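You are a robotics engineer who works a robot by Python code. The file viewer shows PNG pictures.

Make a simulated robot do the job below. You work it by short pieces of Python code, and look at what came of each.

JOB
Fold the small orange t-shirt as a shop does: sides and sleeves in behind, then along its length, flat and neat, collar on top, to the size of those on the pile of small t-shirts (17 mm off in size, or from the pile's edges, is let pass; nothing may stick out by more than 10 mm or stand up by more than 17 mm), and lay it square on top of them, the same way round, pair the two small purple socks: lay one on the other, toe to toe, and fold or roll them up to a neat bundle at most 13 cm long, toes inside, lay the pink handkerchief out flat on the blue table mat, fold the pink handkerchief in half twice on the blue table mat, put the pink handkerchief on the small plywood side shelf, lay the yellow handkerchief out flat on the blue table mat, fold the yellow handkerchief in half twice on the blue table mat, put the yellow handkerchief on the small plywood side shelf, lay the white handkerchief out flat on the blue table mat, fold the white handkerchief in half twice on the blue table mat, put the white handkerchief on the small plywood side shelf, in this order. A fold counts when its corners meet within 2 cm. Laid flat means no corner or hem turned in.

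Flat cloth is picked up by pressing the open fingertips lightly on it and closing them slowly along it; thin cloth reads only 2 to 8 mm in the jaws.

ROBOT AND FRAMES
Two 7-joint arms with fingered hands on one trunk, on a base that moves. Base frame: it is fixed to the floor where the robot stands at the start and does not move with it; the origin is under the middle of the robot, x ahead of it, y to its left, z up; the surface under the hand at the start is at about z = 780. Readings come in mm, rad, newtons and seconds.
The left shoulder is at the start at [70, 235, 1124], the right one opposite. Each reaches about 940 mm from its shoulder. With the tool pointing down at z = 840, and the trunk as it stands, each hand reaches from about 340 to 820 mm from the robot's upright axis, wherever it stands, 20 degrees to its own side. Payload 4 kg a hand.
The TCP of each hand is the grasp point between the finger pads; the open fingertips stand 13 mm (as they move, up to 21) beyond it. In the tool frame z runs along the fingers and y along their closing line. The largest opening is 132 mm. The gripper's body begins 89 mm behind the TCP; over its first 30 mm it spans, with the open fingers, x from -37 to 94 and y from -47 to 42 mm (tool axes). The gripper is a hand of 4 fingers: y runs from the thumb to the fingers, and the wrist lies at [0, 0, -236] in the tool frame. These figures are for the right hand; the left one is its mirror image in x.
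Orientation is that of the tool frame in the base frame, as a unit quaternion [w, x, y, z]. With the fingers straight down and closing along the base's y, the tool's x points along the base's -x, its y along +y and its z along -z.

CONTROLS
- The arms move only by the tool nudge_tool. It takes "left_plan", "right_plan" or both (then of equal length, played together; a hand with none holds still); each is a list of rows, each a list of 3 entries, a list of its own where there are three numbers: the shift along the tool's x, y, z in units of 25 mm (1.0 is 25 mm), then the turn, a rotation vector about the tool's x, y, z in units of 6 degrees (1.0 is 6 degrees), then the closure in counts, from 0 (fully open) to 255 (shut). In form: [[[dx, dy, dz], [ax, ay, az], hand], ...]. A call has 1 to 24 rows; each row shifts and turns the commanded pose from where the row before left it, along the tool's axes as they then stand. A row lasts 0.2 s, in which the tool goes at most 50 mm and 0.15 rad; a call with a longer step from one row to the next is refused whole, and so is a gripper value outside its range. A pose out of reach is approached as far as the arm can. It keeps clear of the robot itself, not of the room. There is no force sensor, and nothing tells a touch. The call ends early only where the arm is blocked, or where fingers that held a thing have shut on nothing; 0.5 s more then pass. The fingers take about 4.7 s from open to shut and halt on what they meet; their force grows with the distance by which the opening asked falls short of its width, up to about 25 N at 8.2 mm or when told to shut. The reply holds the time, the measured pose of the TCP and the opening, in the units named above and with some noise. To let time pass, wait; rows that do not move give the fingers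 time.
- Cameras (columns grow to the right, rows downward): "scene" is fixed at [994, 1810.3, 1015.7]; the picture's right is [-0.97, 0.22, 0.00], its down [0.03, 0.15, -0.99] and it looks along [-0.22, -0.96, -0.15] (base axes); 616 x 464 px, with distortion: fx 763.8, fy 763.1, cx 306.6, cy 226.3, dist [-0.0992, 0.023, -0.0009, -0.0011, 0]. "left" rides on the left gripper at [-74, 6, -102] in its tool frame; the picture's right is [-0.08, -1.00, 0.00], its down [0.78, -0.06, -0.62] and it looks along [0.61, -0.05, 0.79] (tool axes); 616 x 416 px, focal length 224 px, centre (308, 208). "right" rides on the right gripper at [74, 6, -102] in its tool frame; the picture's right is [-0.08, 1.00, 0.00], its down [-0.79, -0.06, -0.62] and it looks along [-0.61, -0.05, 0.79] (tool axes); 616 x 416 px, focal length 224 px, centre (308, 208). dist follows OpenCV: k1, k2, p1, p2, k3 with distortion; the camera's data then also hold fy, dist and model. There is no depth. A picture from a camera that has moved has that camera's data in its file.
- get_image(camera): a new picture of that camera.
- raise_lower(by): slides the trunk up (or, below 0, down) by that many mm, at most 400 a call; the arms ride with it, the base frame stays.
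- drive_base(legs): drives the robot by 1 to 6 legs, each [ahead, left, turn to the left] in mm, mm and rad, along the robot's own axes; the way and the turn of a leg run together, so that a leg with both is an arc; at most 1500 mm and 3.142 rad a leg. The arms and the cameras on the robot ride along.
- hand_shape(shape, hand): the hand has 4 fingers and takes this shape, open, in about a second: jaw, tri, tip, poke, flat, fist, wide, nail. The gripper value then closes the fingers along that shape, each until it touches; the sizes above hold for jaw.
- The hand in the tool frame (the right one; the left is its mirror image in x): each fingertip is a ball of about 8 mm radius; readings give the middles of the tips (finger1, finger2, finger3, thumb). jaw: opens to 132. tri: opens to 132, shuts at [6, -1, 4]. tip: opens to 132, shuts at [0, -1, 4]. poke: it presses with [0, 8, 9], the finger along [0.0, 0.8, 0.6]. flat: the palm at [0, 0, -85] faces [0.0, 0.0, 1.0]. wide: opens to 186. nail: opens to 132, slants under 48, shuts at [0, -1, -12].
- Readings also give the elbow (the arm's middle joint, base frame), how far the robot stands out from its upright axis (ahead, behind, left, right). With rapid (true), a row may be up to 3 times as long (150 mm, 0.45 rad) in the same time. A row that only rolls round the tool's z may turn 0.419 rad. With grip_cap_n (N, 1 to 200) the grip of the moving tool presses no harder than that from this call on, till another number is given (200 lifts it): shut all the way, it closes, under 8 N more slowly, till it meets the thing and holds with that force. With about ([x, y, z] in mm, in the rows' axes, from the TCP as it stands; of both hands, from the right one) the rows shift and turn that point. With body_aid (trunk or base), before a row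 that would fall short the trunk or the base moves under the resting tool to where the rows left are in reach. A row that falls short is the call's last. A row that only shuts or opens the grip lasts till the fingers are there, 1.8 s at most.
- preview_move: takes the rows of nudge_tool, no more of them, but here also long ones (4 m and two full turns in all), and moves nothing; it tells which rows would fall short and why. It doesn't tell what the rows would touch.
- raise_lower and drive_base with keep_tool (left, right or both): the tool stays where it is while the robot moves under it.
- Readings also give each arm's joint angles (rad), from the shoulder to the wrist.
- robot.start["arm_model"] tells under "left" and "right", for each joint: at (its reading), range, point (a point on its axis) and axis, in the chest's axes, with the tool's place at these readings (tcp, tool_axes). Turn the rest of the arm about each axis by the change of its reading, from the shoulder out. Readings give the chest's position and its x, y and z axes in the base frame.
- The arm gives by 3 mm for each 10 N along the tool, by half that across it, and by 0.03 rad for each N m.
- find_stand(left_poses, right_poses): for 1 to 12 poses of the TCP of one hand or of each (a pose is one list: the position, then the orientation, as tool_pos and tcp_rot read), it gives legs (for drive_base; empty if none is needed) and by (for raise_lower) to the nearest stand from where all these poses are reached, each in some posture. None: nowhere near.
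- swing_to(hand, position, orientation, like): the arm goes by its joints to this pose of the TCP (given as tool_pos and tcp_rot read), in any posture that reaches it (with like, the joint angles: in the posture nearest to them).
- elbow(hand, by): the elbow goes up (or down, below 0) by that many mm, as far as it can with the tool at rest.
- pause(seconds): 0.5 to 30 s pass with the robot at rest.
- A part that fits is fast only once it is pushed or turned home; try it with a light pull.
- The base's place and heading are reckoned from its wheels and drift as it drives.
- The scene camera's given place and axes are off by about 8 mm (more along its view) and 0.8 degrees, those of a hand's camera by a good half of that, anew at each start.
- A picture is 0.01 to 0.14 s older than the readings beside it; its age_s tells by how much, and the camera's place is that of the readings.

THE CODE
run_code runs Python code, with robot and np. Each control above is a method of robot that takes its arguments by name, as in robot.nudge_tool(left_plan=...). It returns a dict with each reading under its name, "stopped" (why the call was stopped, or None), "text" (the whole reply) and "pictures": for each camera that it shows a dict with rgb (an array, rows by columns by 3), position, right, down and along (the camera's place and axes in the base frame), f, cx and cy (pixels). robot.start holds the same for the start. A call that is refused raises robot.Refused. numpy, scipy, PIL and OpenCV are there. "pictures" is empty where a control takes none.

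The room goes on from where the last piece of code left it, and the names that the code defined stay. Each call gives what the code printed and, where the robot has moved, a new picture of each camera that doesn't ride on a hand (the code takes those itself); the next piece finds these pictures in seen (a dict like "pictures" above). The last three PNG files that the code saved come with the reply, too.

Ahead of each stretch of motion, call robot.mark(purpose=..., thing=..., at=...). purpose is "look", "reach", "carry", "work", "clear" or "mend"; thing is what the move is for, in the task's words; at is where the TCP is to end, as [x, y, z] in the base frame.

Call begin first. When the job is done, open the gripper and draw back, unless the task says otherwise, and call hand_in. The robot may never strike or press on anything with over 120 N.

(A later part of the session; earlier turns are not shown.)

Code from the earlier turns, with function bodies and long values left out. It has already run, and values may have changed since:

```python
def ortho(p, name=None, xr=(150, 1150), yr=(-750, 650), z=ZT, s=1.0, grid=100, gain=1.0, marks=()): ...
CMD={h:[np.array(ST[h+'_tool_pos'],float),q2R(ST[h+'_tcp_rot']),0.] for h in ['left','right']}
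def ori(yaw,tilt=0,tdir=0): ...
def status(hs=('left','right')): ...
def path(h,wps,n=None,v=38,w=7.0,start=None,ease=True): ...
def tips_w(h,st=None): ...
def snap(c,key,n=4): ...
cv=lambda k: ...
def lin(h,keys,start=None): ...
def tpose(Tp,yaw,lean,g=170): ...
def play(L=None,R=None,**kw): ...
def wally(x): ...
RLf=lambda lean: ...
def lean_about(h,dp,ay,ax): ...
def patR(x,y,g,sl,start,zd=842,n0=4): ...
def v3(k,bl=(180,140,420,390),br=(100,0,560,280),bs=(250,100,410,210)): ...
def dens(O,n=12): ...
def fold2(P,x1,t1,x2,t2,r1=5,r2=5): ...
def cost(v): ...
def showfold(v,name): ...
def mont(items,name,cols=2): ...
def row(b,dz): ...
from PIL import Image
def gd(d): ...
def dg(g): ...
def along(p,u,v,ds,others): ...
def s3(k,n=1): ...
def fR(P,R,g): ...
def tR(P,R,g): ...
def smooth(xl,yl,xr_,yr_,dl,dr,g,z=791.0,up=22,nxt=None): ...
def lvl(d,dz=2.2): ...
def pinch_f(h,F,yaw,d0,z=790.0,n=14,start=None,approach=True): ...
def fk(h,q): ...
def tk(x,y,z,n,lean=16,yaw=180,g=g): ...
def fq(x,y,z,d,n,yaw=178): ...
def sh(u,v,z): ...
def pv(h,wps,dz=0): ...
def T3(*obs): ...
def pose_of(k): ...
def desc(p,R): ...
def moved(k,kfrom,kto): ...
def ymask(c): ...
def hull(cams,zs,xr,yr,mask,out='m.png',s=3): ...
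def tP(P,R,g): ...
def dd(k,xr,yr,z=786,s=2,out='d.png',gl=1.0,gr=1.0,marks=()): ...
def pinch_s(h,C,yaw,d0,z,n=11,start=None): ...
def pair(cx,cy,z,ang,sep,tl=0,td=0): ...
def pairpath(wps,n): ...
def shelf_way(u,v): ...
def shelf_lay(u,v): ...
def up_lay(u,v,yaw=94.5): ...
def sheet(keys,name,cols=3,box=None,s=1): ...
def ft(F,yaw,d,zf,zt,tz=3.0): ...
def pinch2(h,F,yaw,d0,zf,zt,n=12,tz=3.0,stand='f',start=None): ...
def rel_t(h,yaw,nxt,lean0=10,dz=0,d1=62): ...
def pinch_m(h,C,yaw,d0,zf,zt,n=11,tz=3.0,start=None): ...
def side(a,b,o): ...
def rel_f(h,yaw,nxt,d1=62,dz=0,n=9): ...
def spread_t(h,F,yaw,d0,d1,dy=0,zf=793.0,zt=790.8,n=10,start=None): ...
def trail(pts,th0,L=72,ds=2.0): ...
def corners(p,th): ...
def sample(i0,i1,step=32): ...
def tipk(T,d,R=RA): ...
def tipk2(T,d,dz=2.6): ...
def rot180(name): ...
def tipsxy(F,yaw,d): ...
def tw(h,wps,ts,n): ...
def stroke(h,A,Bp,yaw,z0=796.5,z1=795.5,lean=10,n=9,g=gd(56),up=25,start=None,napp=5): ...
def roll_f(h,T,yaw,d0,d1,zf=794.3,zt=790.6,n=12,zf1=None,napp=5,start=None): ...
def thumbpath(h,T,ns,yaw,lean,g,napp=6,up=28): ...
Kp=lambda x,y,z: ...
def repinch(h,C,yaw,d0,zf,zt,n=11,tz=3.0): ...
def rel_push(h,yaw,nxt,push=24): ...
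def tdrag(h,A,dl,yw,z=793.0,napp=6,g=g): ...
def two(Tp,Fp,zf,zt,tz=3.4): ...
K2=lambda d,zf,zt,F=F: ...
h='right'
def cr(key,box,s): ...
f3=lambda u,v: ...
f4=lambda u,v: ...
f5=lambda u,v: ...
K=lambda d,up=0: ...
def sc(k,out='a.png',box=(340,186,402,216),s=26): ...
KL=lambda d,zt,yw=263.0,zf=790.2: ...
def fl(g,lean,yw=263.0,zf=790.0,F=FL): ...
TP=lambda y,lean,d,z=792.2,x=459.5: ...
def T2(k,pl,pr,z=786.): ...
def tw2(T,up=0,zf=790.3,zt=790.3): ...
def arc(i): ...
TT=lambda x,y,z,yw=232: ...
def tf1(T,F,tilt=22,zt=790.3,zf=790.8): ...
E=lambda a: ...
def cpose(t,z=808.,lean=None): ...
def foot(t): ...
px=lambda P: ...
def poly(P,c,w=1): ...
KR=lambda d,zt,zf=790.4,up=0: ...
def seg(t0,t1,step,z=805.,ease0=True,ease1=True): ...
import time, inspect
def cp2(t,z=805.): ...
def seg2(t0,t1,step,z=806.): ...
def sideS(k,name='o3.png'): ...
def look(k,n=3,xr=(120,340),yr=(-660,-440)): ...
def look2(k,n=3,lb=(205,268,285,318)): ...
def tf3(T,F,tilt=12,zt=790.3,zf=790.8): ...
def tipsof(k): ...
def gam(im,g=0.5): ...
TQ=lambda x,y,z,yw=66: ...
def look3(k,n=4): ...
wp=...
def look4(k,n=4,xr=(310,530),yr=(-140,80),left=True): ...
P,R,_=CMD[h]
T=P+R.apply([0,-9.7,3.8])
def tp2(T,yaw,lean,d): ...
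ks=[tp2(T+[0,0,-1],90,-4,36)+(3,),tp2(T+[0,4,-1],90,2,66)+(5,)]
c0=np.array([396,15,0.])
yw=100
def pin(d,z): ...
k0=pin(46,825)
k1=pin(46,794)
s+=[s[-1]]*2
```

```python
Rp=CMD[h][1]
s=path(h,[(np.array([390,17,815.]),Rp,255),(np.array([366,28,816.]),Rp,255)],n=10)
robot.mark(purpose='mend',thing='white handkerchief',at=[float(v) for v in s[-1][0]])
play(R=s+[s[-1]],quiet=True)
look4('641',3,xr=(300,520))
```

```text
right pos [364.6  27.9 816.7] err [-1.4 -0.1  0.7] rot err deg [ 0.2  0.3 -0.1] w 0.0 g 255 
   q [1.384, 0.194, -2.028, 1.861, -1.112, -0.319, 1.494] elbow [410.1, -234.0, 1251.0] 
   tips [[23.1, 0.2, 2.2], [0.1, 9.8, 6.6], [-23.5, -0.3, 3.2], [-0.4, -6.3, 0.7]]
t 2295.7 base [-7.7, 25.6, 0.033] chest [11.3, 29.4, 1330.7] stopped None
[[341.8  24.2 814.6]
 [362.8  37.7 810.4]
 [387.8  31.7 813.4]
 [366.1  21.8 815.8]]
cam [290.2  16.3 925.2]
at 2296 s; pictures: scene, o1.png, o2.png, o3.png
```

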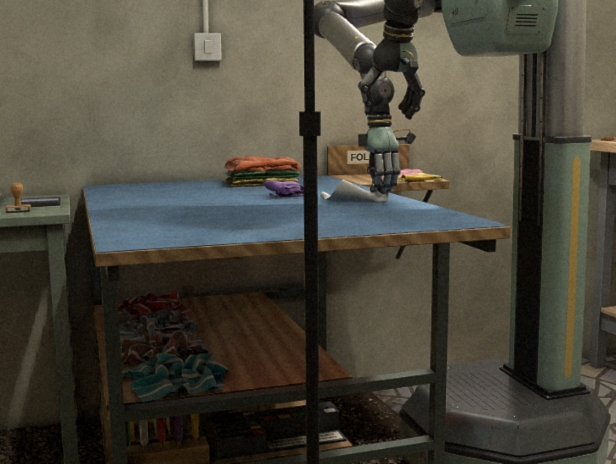

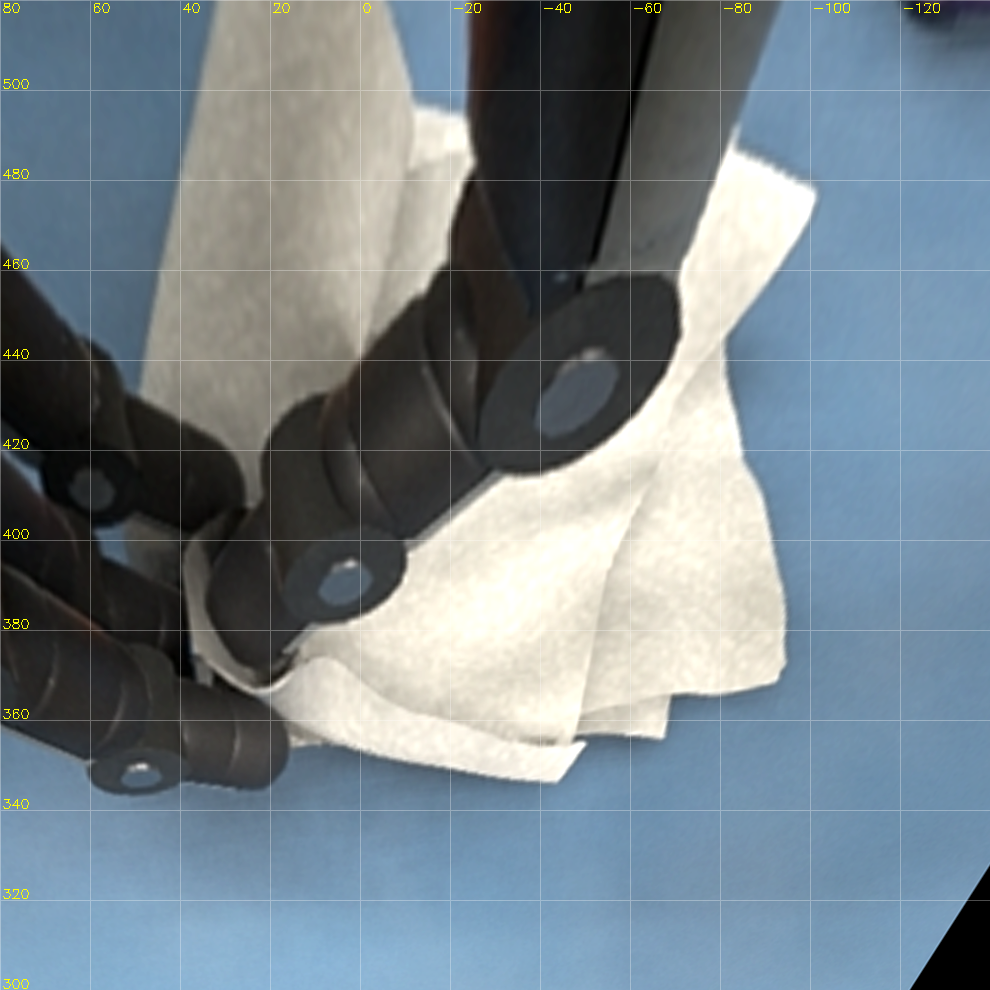

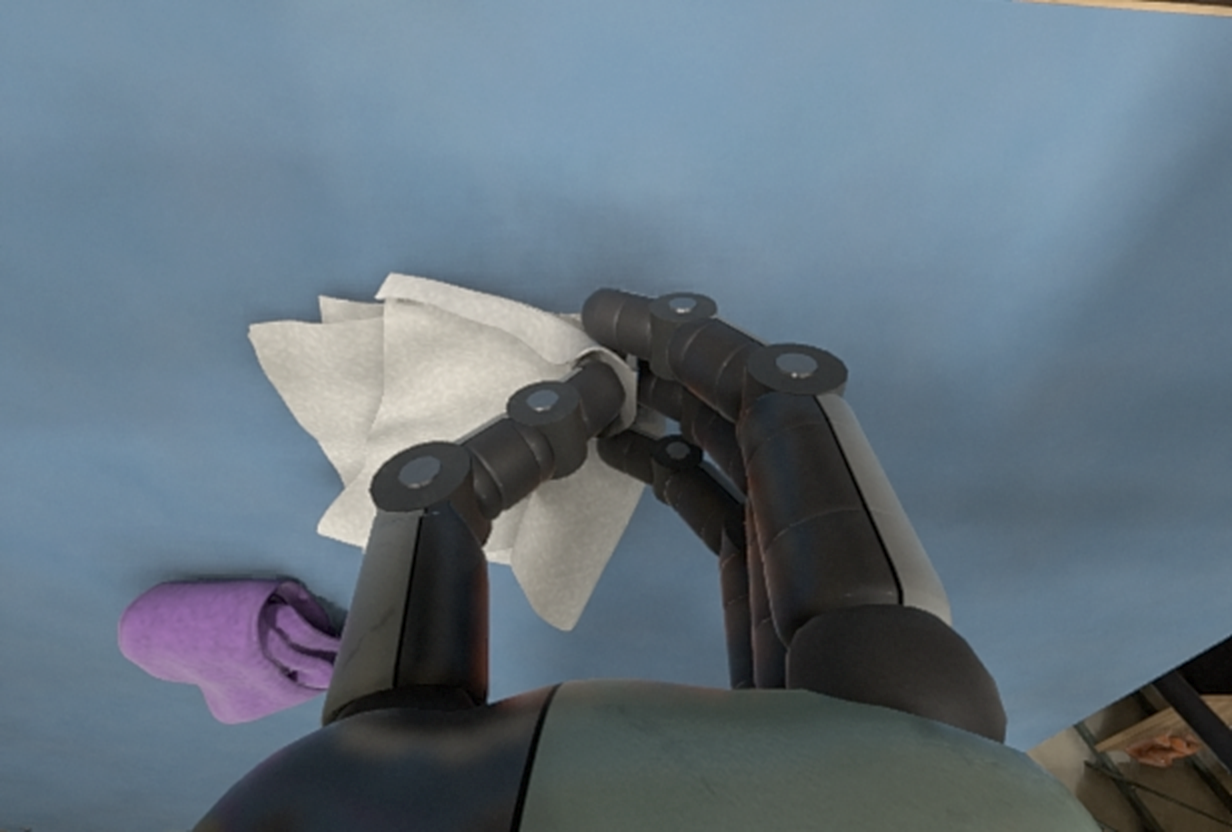

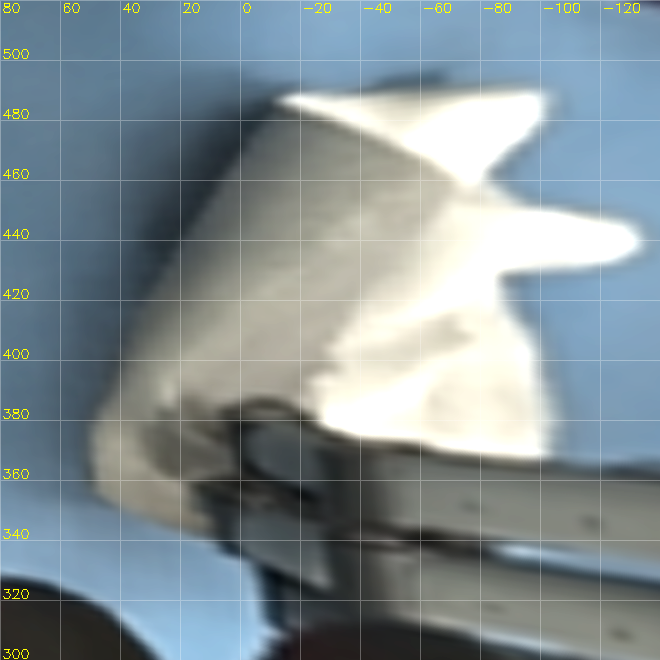

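```python
s=path(h,[(np.array([392,19,806.]),Rp,255),(np.array([394,20,801.]),Rp,255)],n=8)
k=(np.array([394,20,802.]),Rp,gd(40))
s+=lin(h,[k+(4,)],start=s[-1])
s+=path(h,[(np.array([396,18,835.]),Rp,gd(44)),(np.array([420,-5,880.]),ori(20,6,280),gd(100))],start=k)
robot.mark(purpose='mend',thing='white handkerchief',at=[float(v) for v in s[-1][0]])
play(R=s,quiet=True)
look4('642',6)
```

```text
right pos [419.   -4.5 880.6] err [-1.   0.5  0.6] rot err deg [-0.   0.2  0.2] w 79.8 g 96.5909090909091 
   q [1.501, 0.208, -1.936, 1.838, -1.325, -0.185, 2.883] elbow [417.0, -237.2, 1296.9] 
   tips [[22.7, 47.2, 5.0], [0.3, 48.4, 5.3], [-23.3, 48.7, 4.9], [-0.7, -50.4, 4.0]]
t 2303.1 base [-7.8, 25.6, 0.033] chest [11.4, 29.7, 1332.9] stopped None
[[455.5  32.4 872.3]
 [464.4  11.9 874.3]
 [472.8 -10.  877.1]
 [372.  -22.9 877.8]]
cam [394.3  78.1 980.1]
at 2303 s; pictures: scene, o1.png, o2.png, o3.png
```

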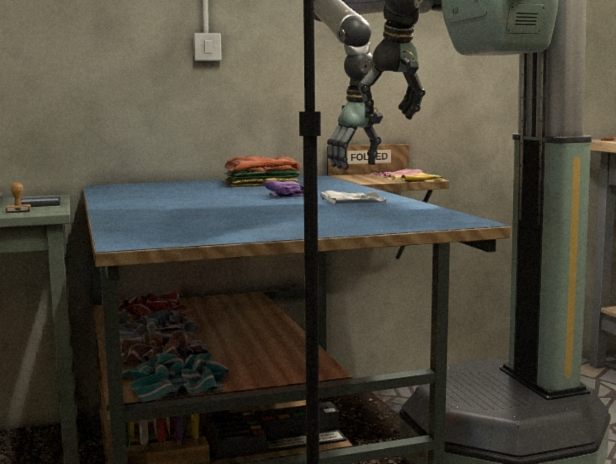

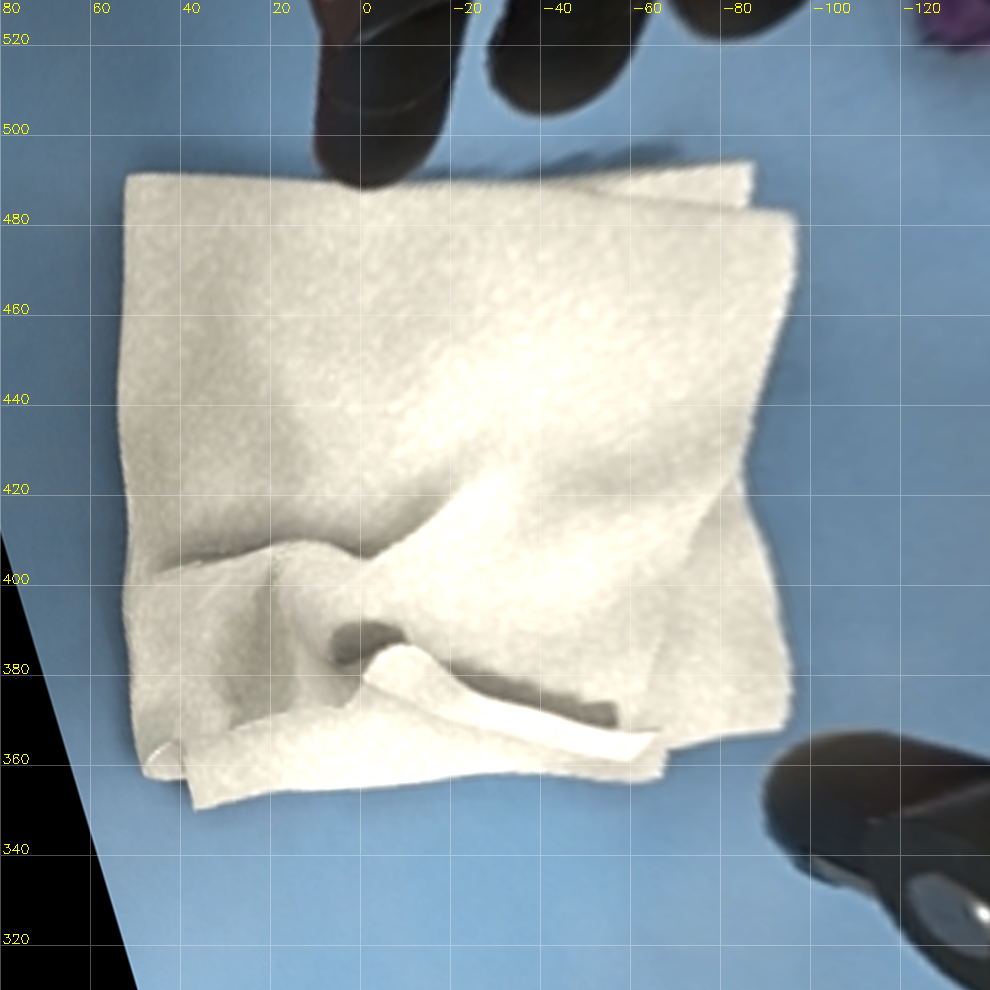

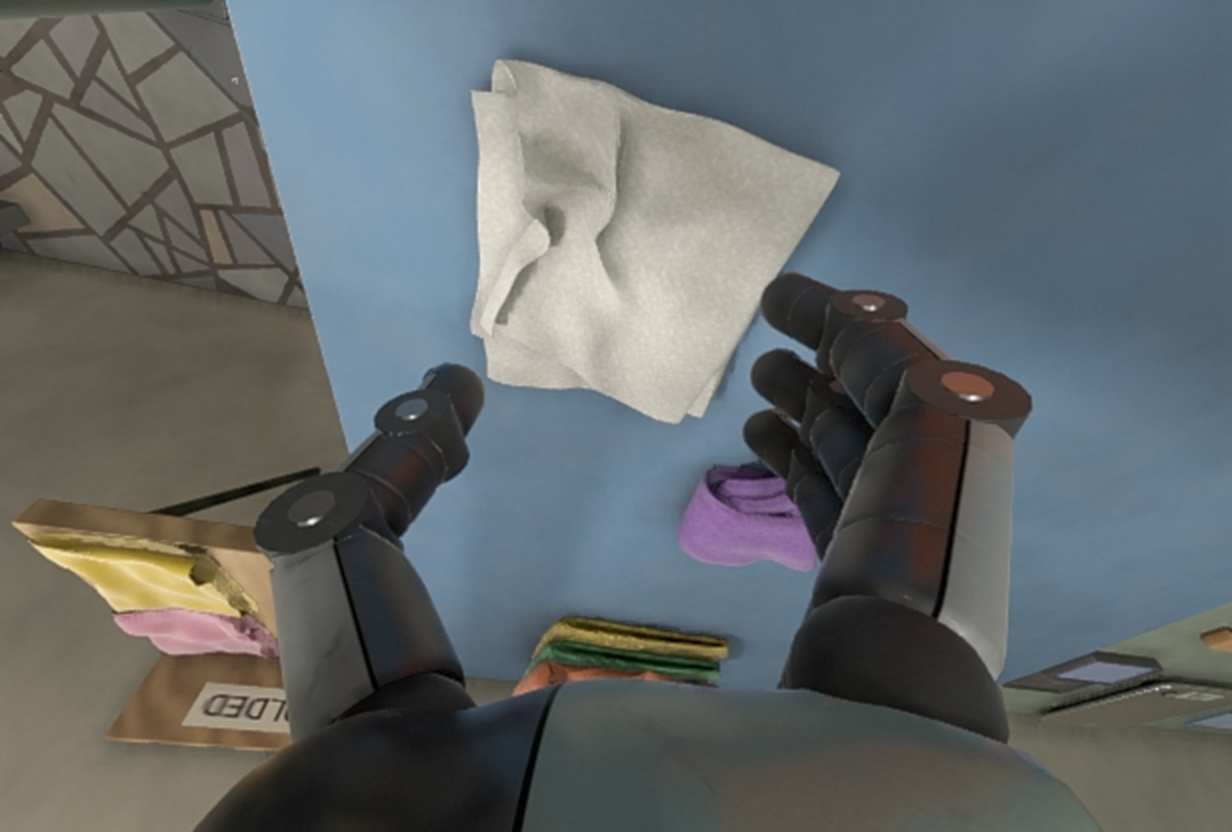

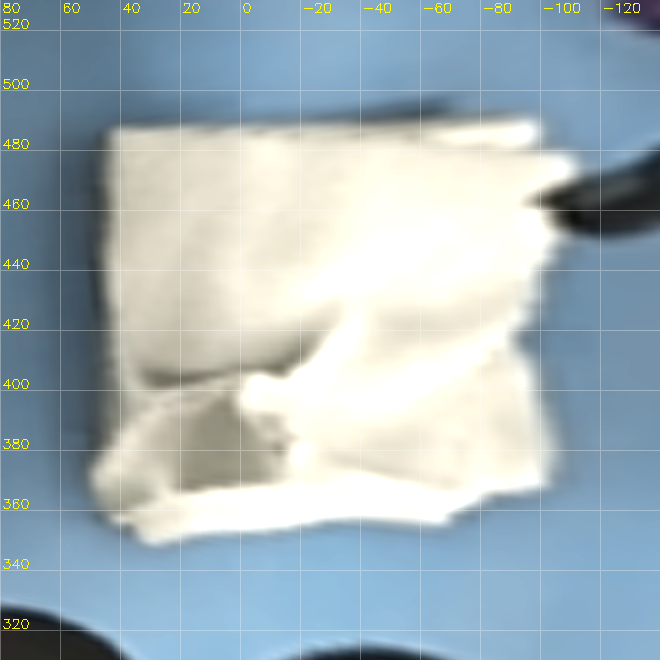

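```python
def two2(T,F,zt,zf):
    """thumb tip at T, middle finger tip at F, finger row level"""
    T=np.array([*T,zt]);F=np.array([*F,zf]); v=F-T; L=np.linalg.norm(v); hd=np.degrees(np.arctan2(v[1],v[0]))%360
    ln=np.degrees(np.arcsin((zf-zt+1.4)/L)); R=ori(hd,ln,hd); return (T-R.apply([0,-L/2-0.7,3.6]),R,gd(L))
kh=two2((452,20),(377,21),825,825); k1=two2((452,20),(377,21),790,791); k2=two2((452,20),(357,23),790,790.5)
print(tipsof(k1).tolist())
s=path(h,[(np.array([416,10,865.]),ori(100,0,0),gd(80)),kh],w=8); s+=lin(h,[k1+(4,),k2+(7,),k2+(1,)],start=kh)
robot.mark(purpose='mend',thing='white handkerchief',at=[float(v) for v in k2[0]])
play(R=s,quiet=True)
look4('643',3,left=False)
```

```text
[[377.0, -2.0, 791.0], [377.0, 21.0, 791.0], [377.0, 44.0, 791.0], [452.0, 20.0, 790.0]]
right pos [402.5  22.5 797.6] err [-1.4  1.   3. ] rot err deg [-0.  -0.3  0.4] w 78.4 g 106.1559750430351 
   q [1.463, 0.122, -2.175, 1.719, -0.97, -0.19, 0.059] elbow [416.1, -210.9, 1276.1] 
   tips [[22.8, 46.2, 5.5], [-0.4, 46.0, 4.6], [-23.3, 45.7, 4.6], [-0.1, -50.9, 3.3]]
t 2311.2 base [-7.8, 25.6, 0.033] chest [9.7, 29.5, 1332.2] stopped None
[[355.7   0.9 792.8]
 [356.5  24.1 793.7]
 [357.3  47.  793.6]
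 [453.3  21.3 793.6]]
cam [397.  -52.2 905.6]
at 2311 s; pictures: scene, o1.png, o2.png
```

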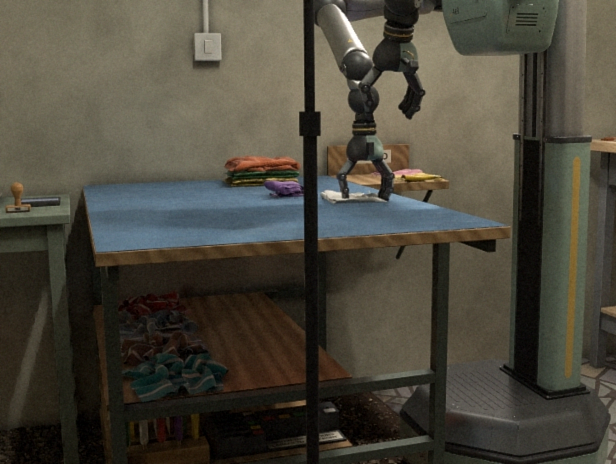

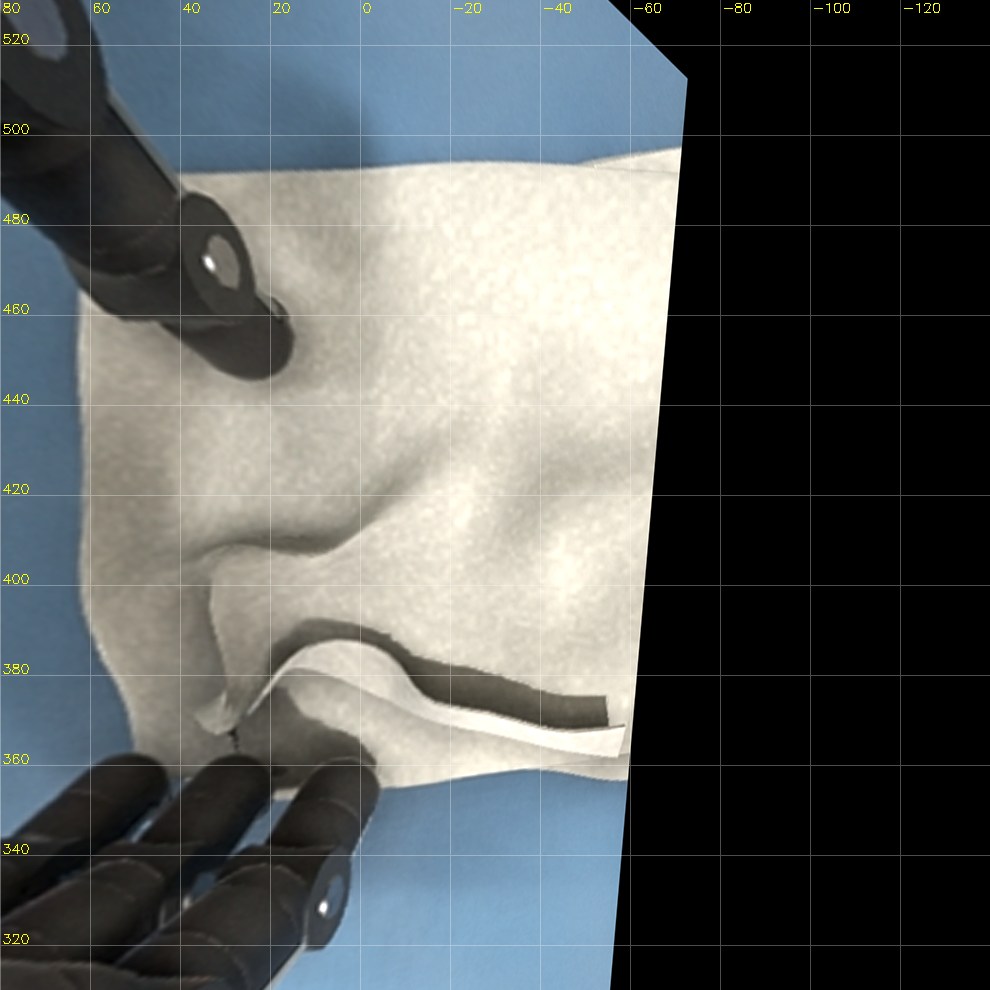

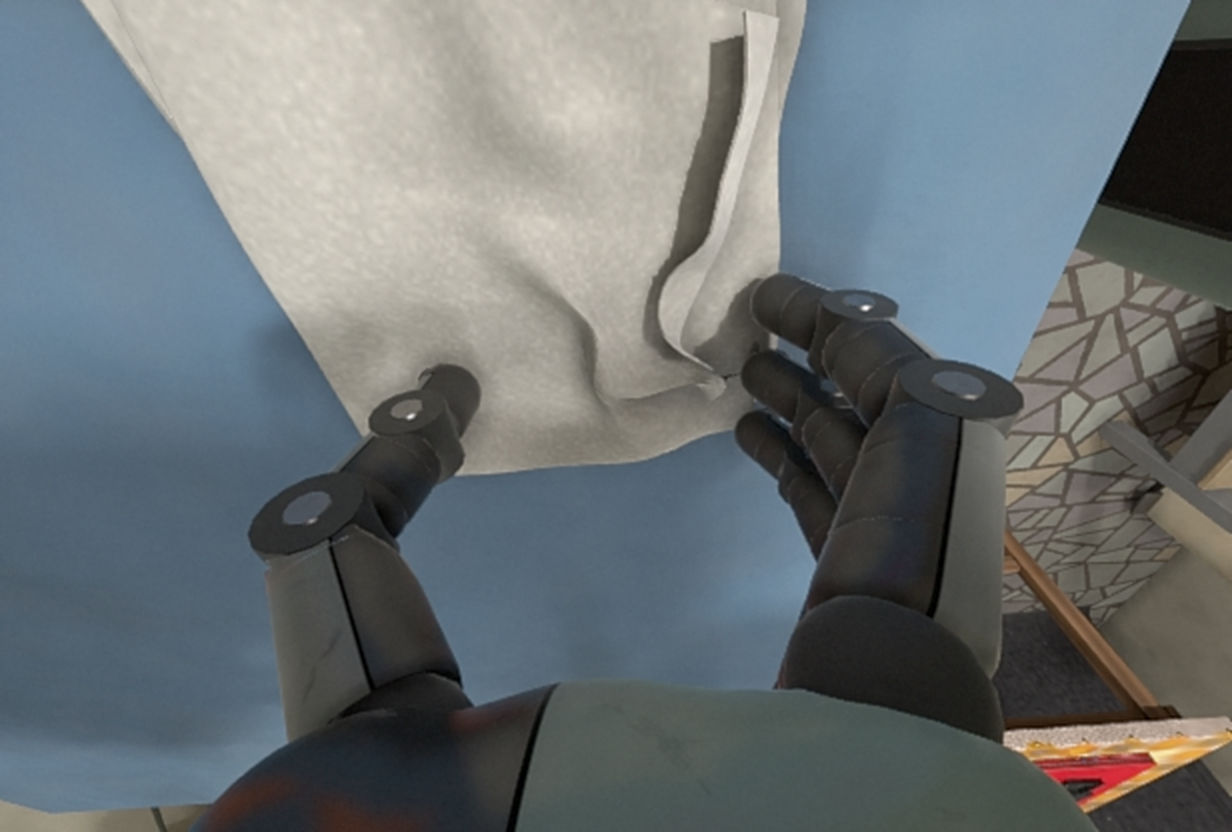

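```python
snap('right','R643b',12)
P,R,g=CMD[h]
k=two2((440,30),(335,32),835,835)
s=lin(h,[(P+[0,0,14],R,g,2),k+(3,)])
robot.mark(purpose='clear',thing='white handkerchief',at=[float(v) for v in k[0]])
play(R=s,quiet=True); snap('right','R644',16)
def con(im,lo=70,k=1.8): return Image.fromarray(np.clip((np.array(im).astype(float)-lo)*k,0,255).astype(np.uint8))
con(cr('R643b',(295,130,395,225),10),40).save('o1.png')
ortho(cv('R644'),'o2.png',z=790,xr=(330,440),yr=(-50,70),s=8,grid=20,gain=1.15)
gam(cr('R644',(0,0,616,416),2),1.0).save('o3.png'); print(cv('R644')['position'])
```

```text
[381.6 -43.5 947.1]
at 2313 s; pictures: scene, o1.png, o2.png, o3.png
```

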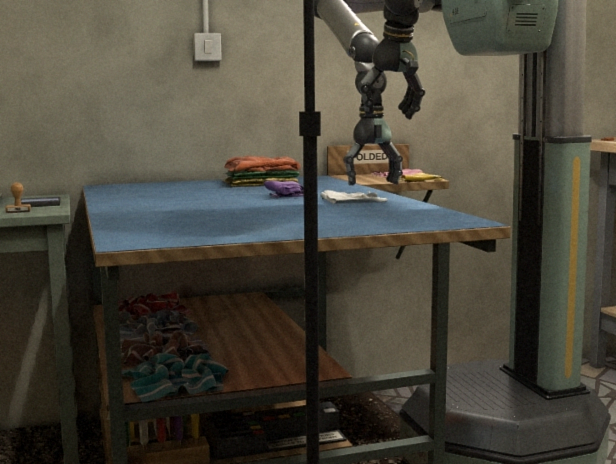

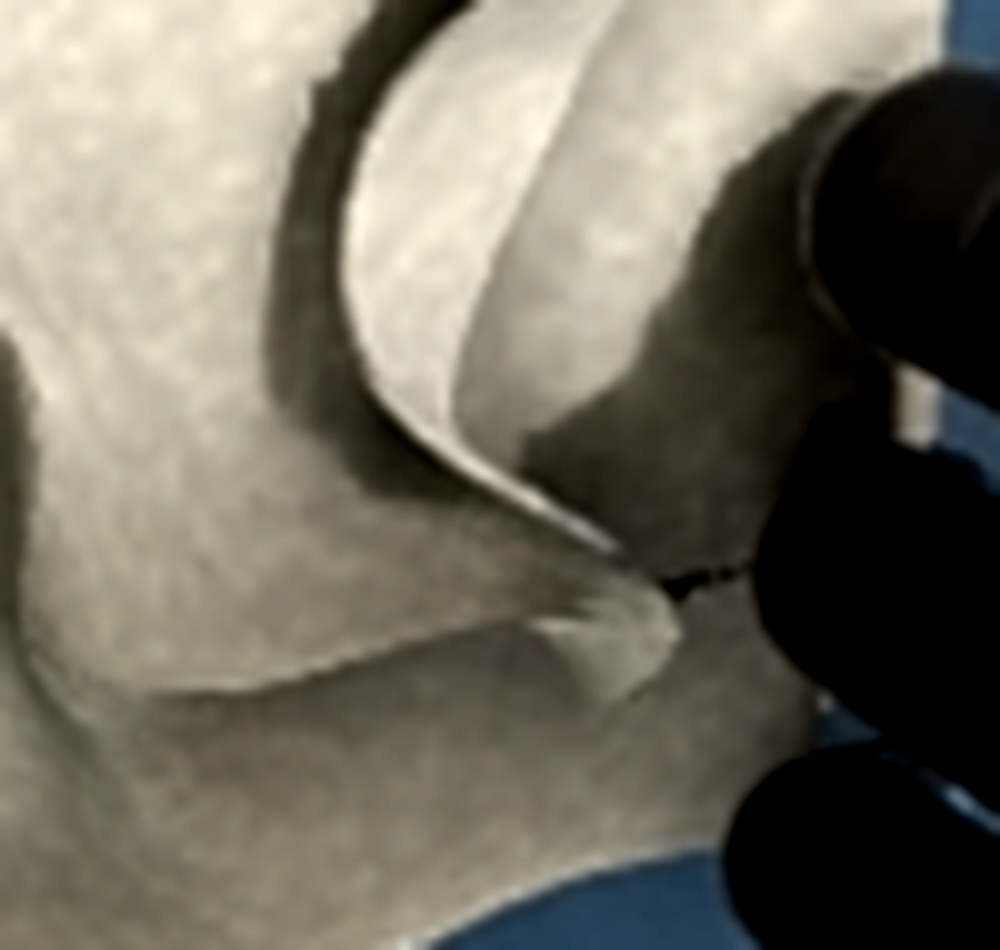

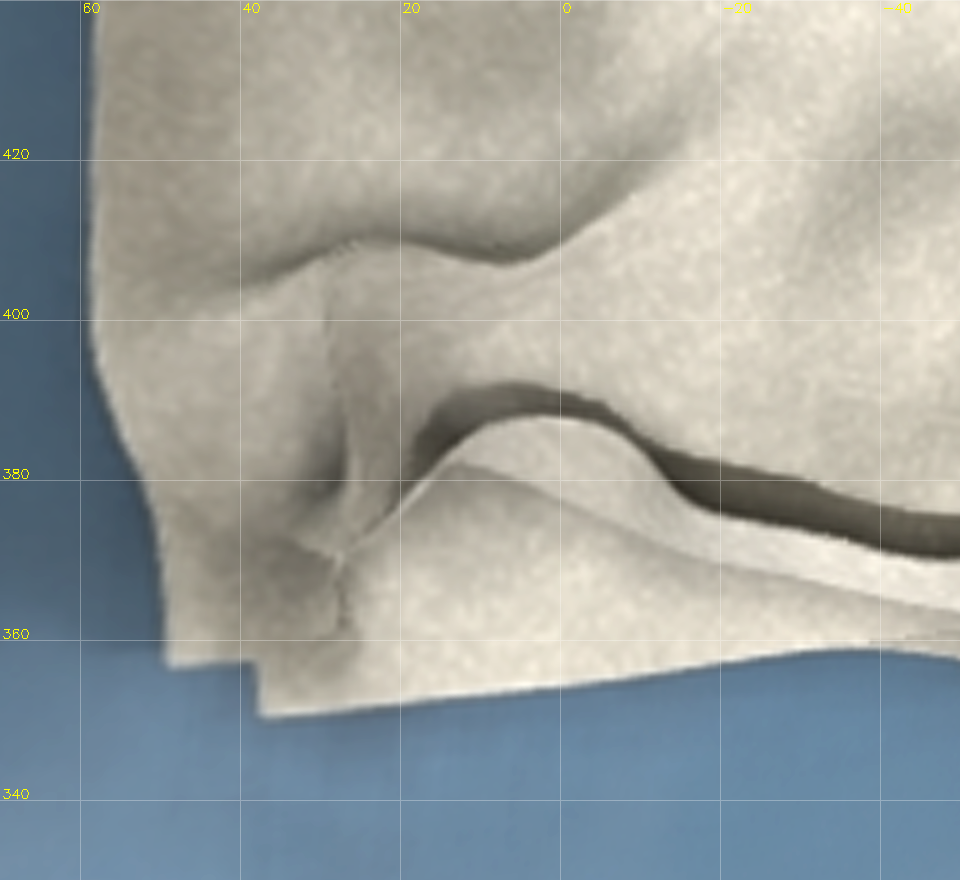

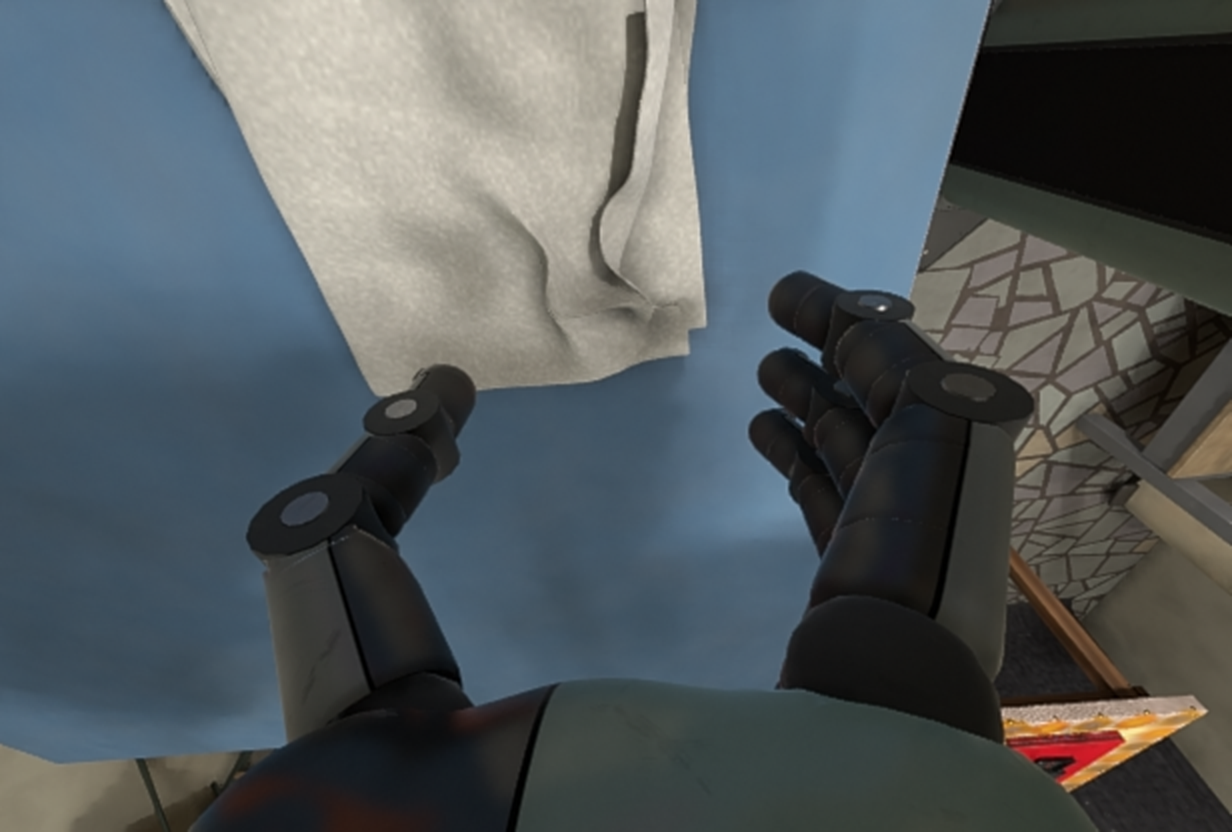

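```python
TY=lambda x,y,z,yw=90,d=90: tpose((x,y,z),yw,12,gd(d))
kh=TY(363,-12,820); k1=TY(363,-12,789.5); k2=TY(362,11,789.5)
s=path(h,[kh],w=8); s+=lin(h,[k1+(4,),k2+(8,),k2+(1,)],start=kh)
robot.mark(purpose='mend',thing='white handkerchief',at=[float(v) for v in k2[0]])
play(R=s,quiet=True)
look4('645',4,left=False)
```

```text
right pos [362.   52.9 805.5] err [ 0.  -2.   2.8] rot err deg [-1.   0.3  0.1] w 71.0 g 115.90909090909092 
   q [1.237, 0.314, -1.918, 1.862, -1.011, -0.426, 1.468] elbow [391.1, -273.8, 1210.2] 
   tips [[23.1, 44.3, 4.7], [-0.9, 44.5, 4.6], [-22.8, 44.1, 5.4], [0.4, -45.1, 3.0]]
t 2319.8 base [-7.8, 25.6, 0.033] chest [10.1, 29.0, 1332.3] stopped None
[[338.8  97.2 809.5]
 [362.8  97.5 809.5]
 [384.7  97.3 808.5]
 [361.6   9.2 793.9]]
cam [286.7  36.5 912.9]
at 2321 s; pictures: scene, o1.png, o2.png
```

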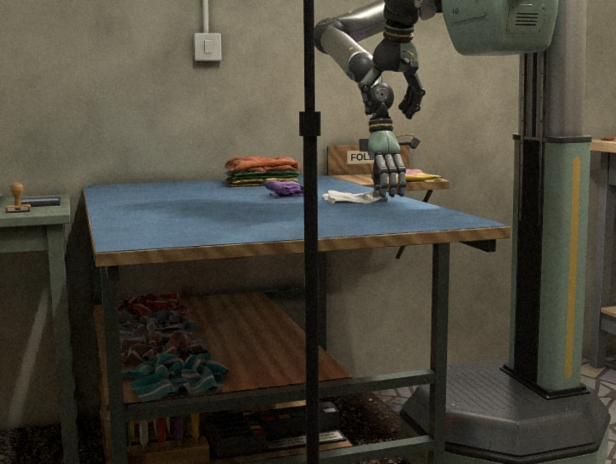

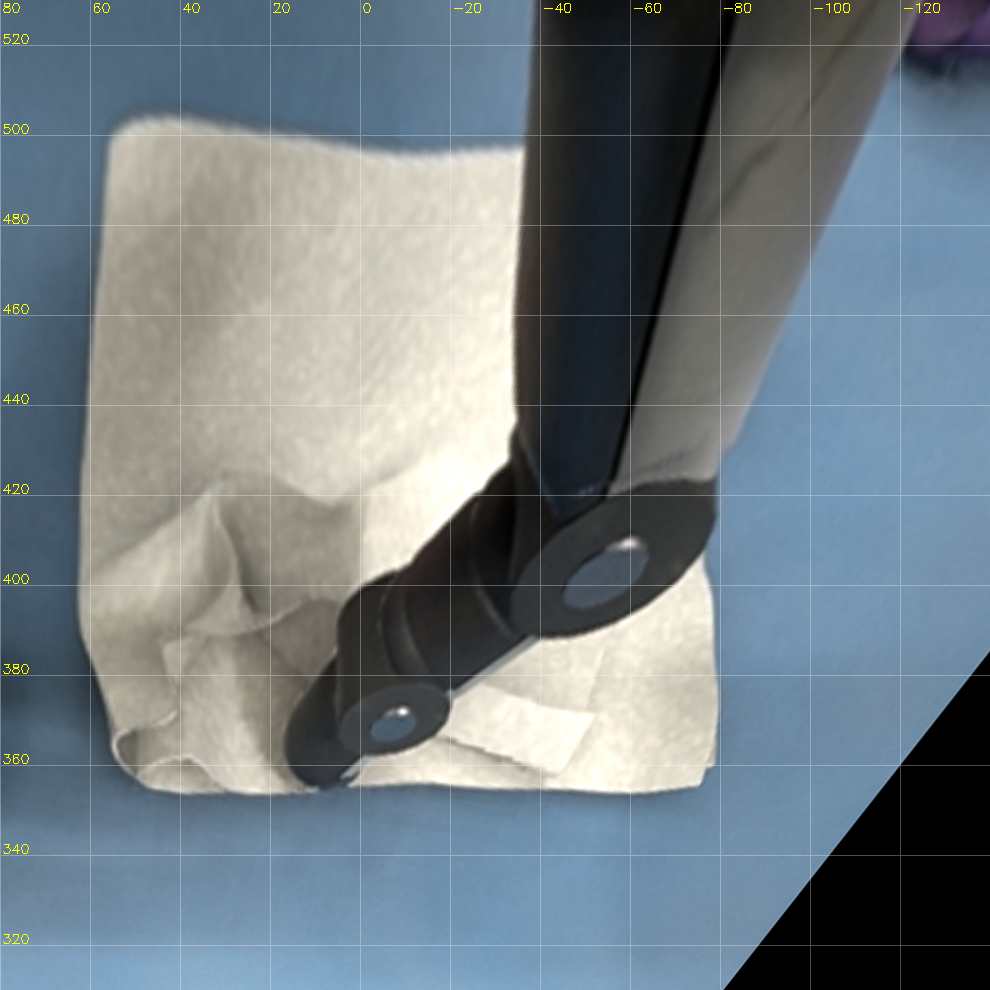

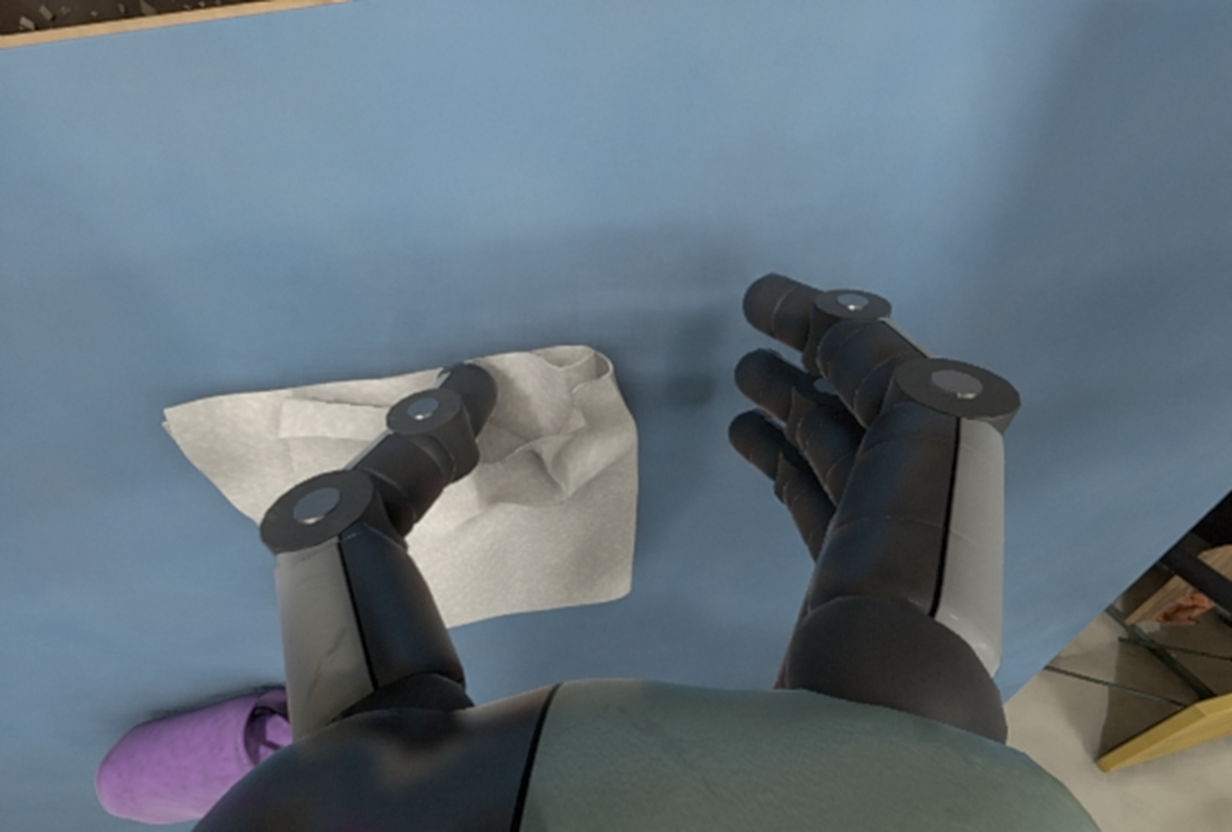

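```python
up=TY(362,11,822)
kh=two2((389,-28),(390,52),822,822); k1=two2((389,-28),(390,51),790,790.5); k2=two2((378,-52),(390,51),790,790.5)
s=lin(h,[up+(3,)]); s+=path(h,[kh],start=up); s+=[kh]+lin(h,[k1+(4,),k2+(8,),k2+(1,)],start=kh)
robot.mark(purpose='mend',thing='white handkerchief',at=[float(v) for v in k2[0]])
play(R=s,quiet=True)
look4('646',4,left=False)
```

```text
right pos [384.4   1.4 796.5] err [0.3 1.3 1.9] rot err deg [-0.5 -0.   0.1] w 87.8 g 89.44728022076073 
   q [1.272, 0.288, -1.941, 1.798, -1.171, -0.394, 1.632] elbow [396.8, -265.1, 1219.2] 
   tips [[23.9, 52.3, 5.5], [0.0, 50.4, 5.0], [-23.1, 50.9, 4.4], [0.2, -58.0, 2.3]]
t 2325.4 base [-7.8, 25.6, 0.033] chest [10.7, 30.0, 1331.1] stopped None
[[366.6  56.1 791.5]
 [390.2  51.5 792. ]
 [413.2  49.4 792.6]
 [377.6 -56.2 793.6]]
cam [309.2  13.1 904.1]
at 2325 s; pictures: scene, o1.png, o2.png
```

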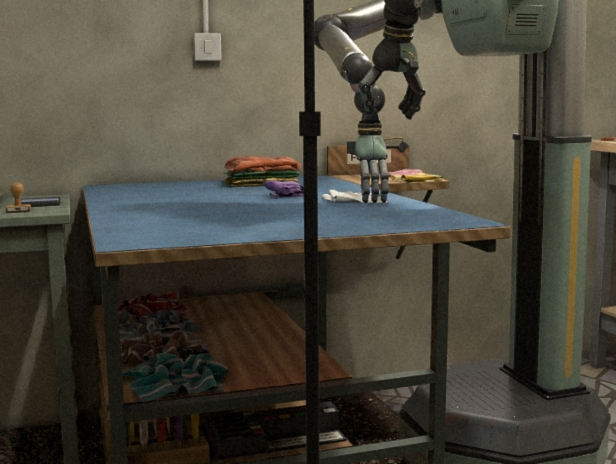

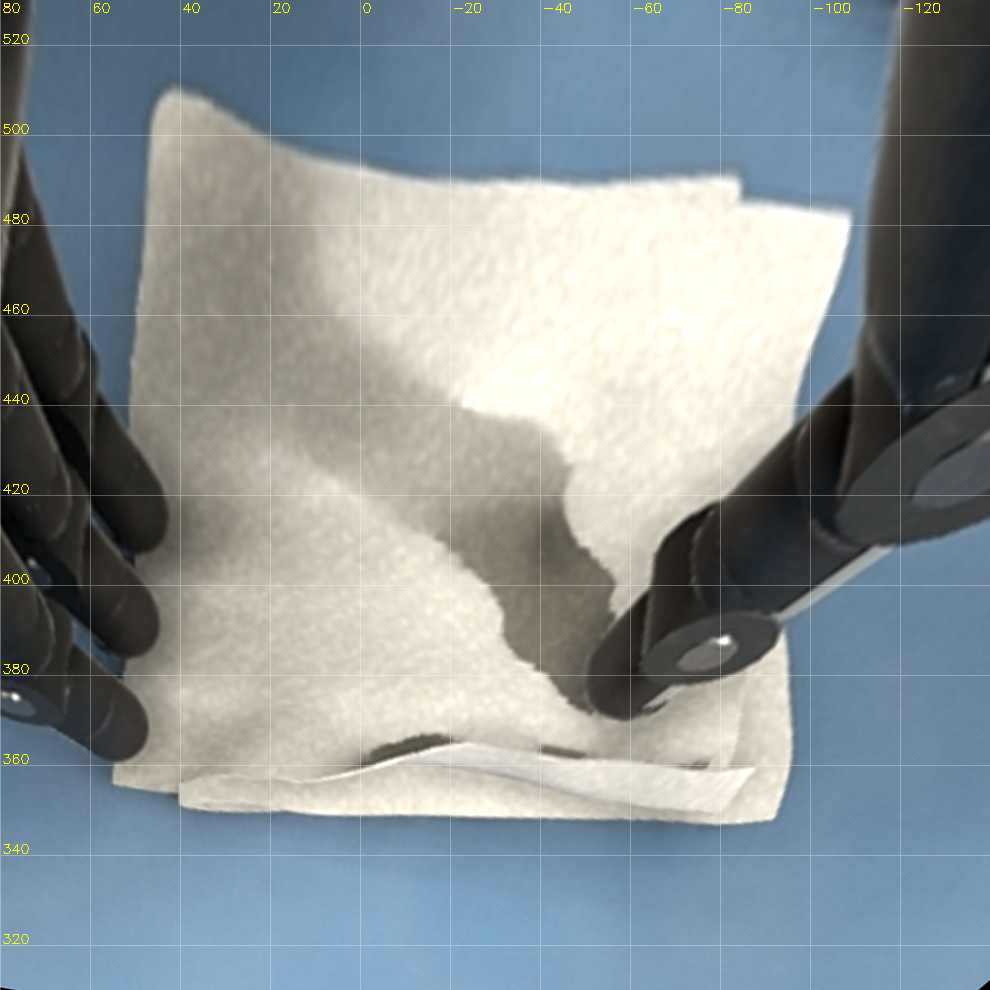

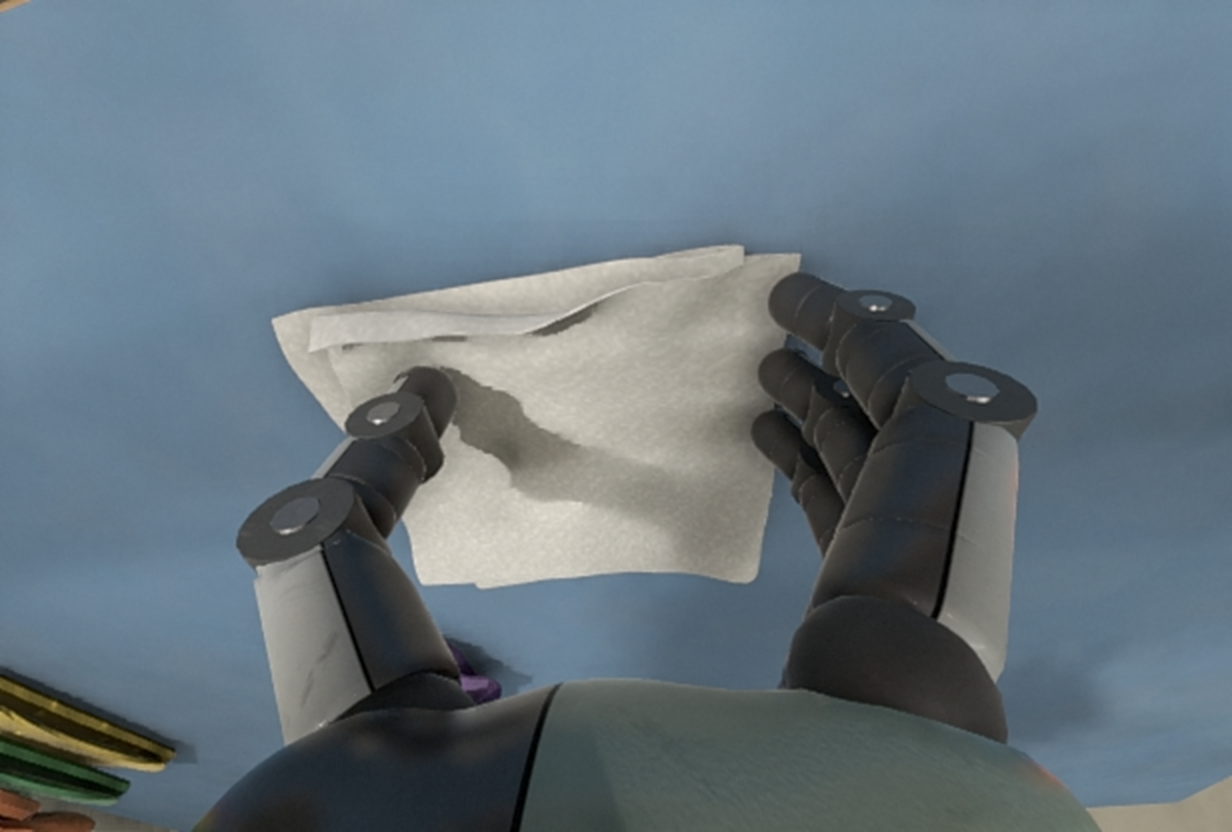

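```python
P,R,g=CMD[h]; up=(P+[0,0,22],R,g)
kh=two2((452,-48),(377,-48),825,825); k1=two2((452,-48),(377,-48),790,793); k2=two2((452,-48),(358,-48),790,791.5); k3=two2((452,-48),(340,-48),790,789.5)
s=lin(h,[up+(3,)]); s+=path(h,[kh],start=up,w=8); s+=[kh]+lin(h,[k1+(4,),k2+(5,),k3+(5,),k3+(1,)],start=kh)
ke=two2((448,-40),(332,-40),850,850)
s+=lin(h,[(k3[0]+[0,0,14],k3[1],k3[2],2),ke+(3,)],start=k3)
robot.mark(purpose='mend',thing='white handkerchief',at=[float(v) for v in k3[0]])
play(R=s,quiet=True)
look4('647',6,left=False)
```

```text
right pos [389.  -40.4 853.6] err [-0.3 -0.4 -0.7] rot err deg [0.  0.1 0.3] w 96.9 g 65.68181818181819 
   q [1.529, 0.356, -2.084, 1.99, -1.094, -0.241, 0.042] elbow [409.1, -289.9, 1301.9] 
   tips [[23.1, 56.9, 4.6], [0.2, 56.4, 5.2], [-23.0, 57.3, 4.3], [0.7, -57.9, 3.7]]
t 2334.3 base [-7.8, 25.6, 0.033] chest [11.3, 29.2, 1332.4] stopped None
[[332.2 -63.8 849.8]
 [332.5 -40.9 849.2]
 [331.5 -17.7 850.1]
 [446.8 -40.8 849.1]]
cam [ 385.3 -115.1  961.5]
at 2334 s; pictures: scene, o1.png, o2.png
```

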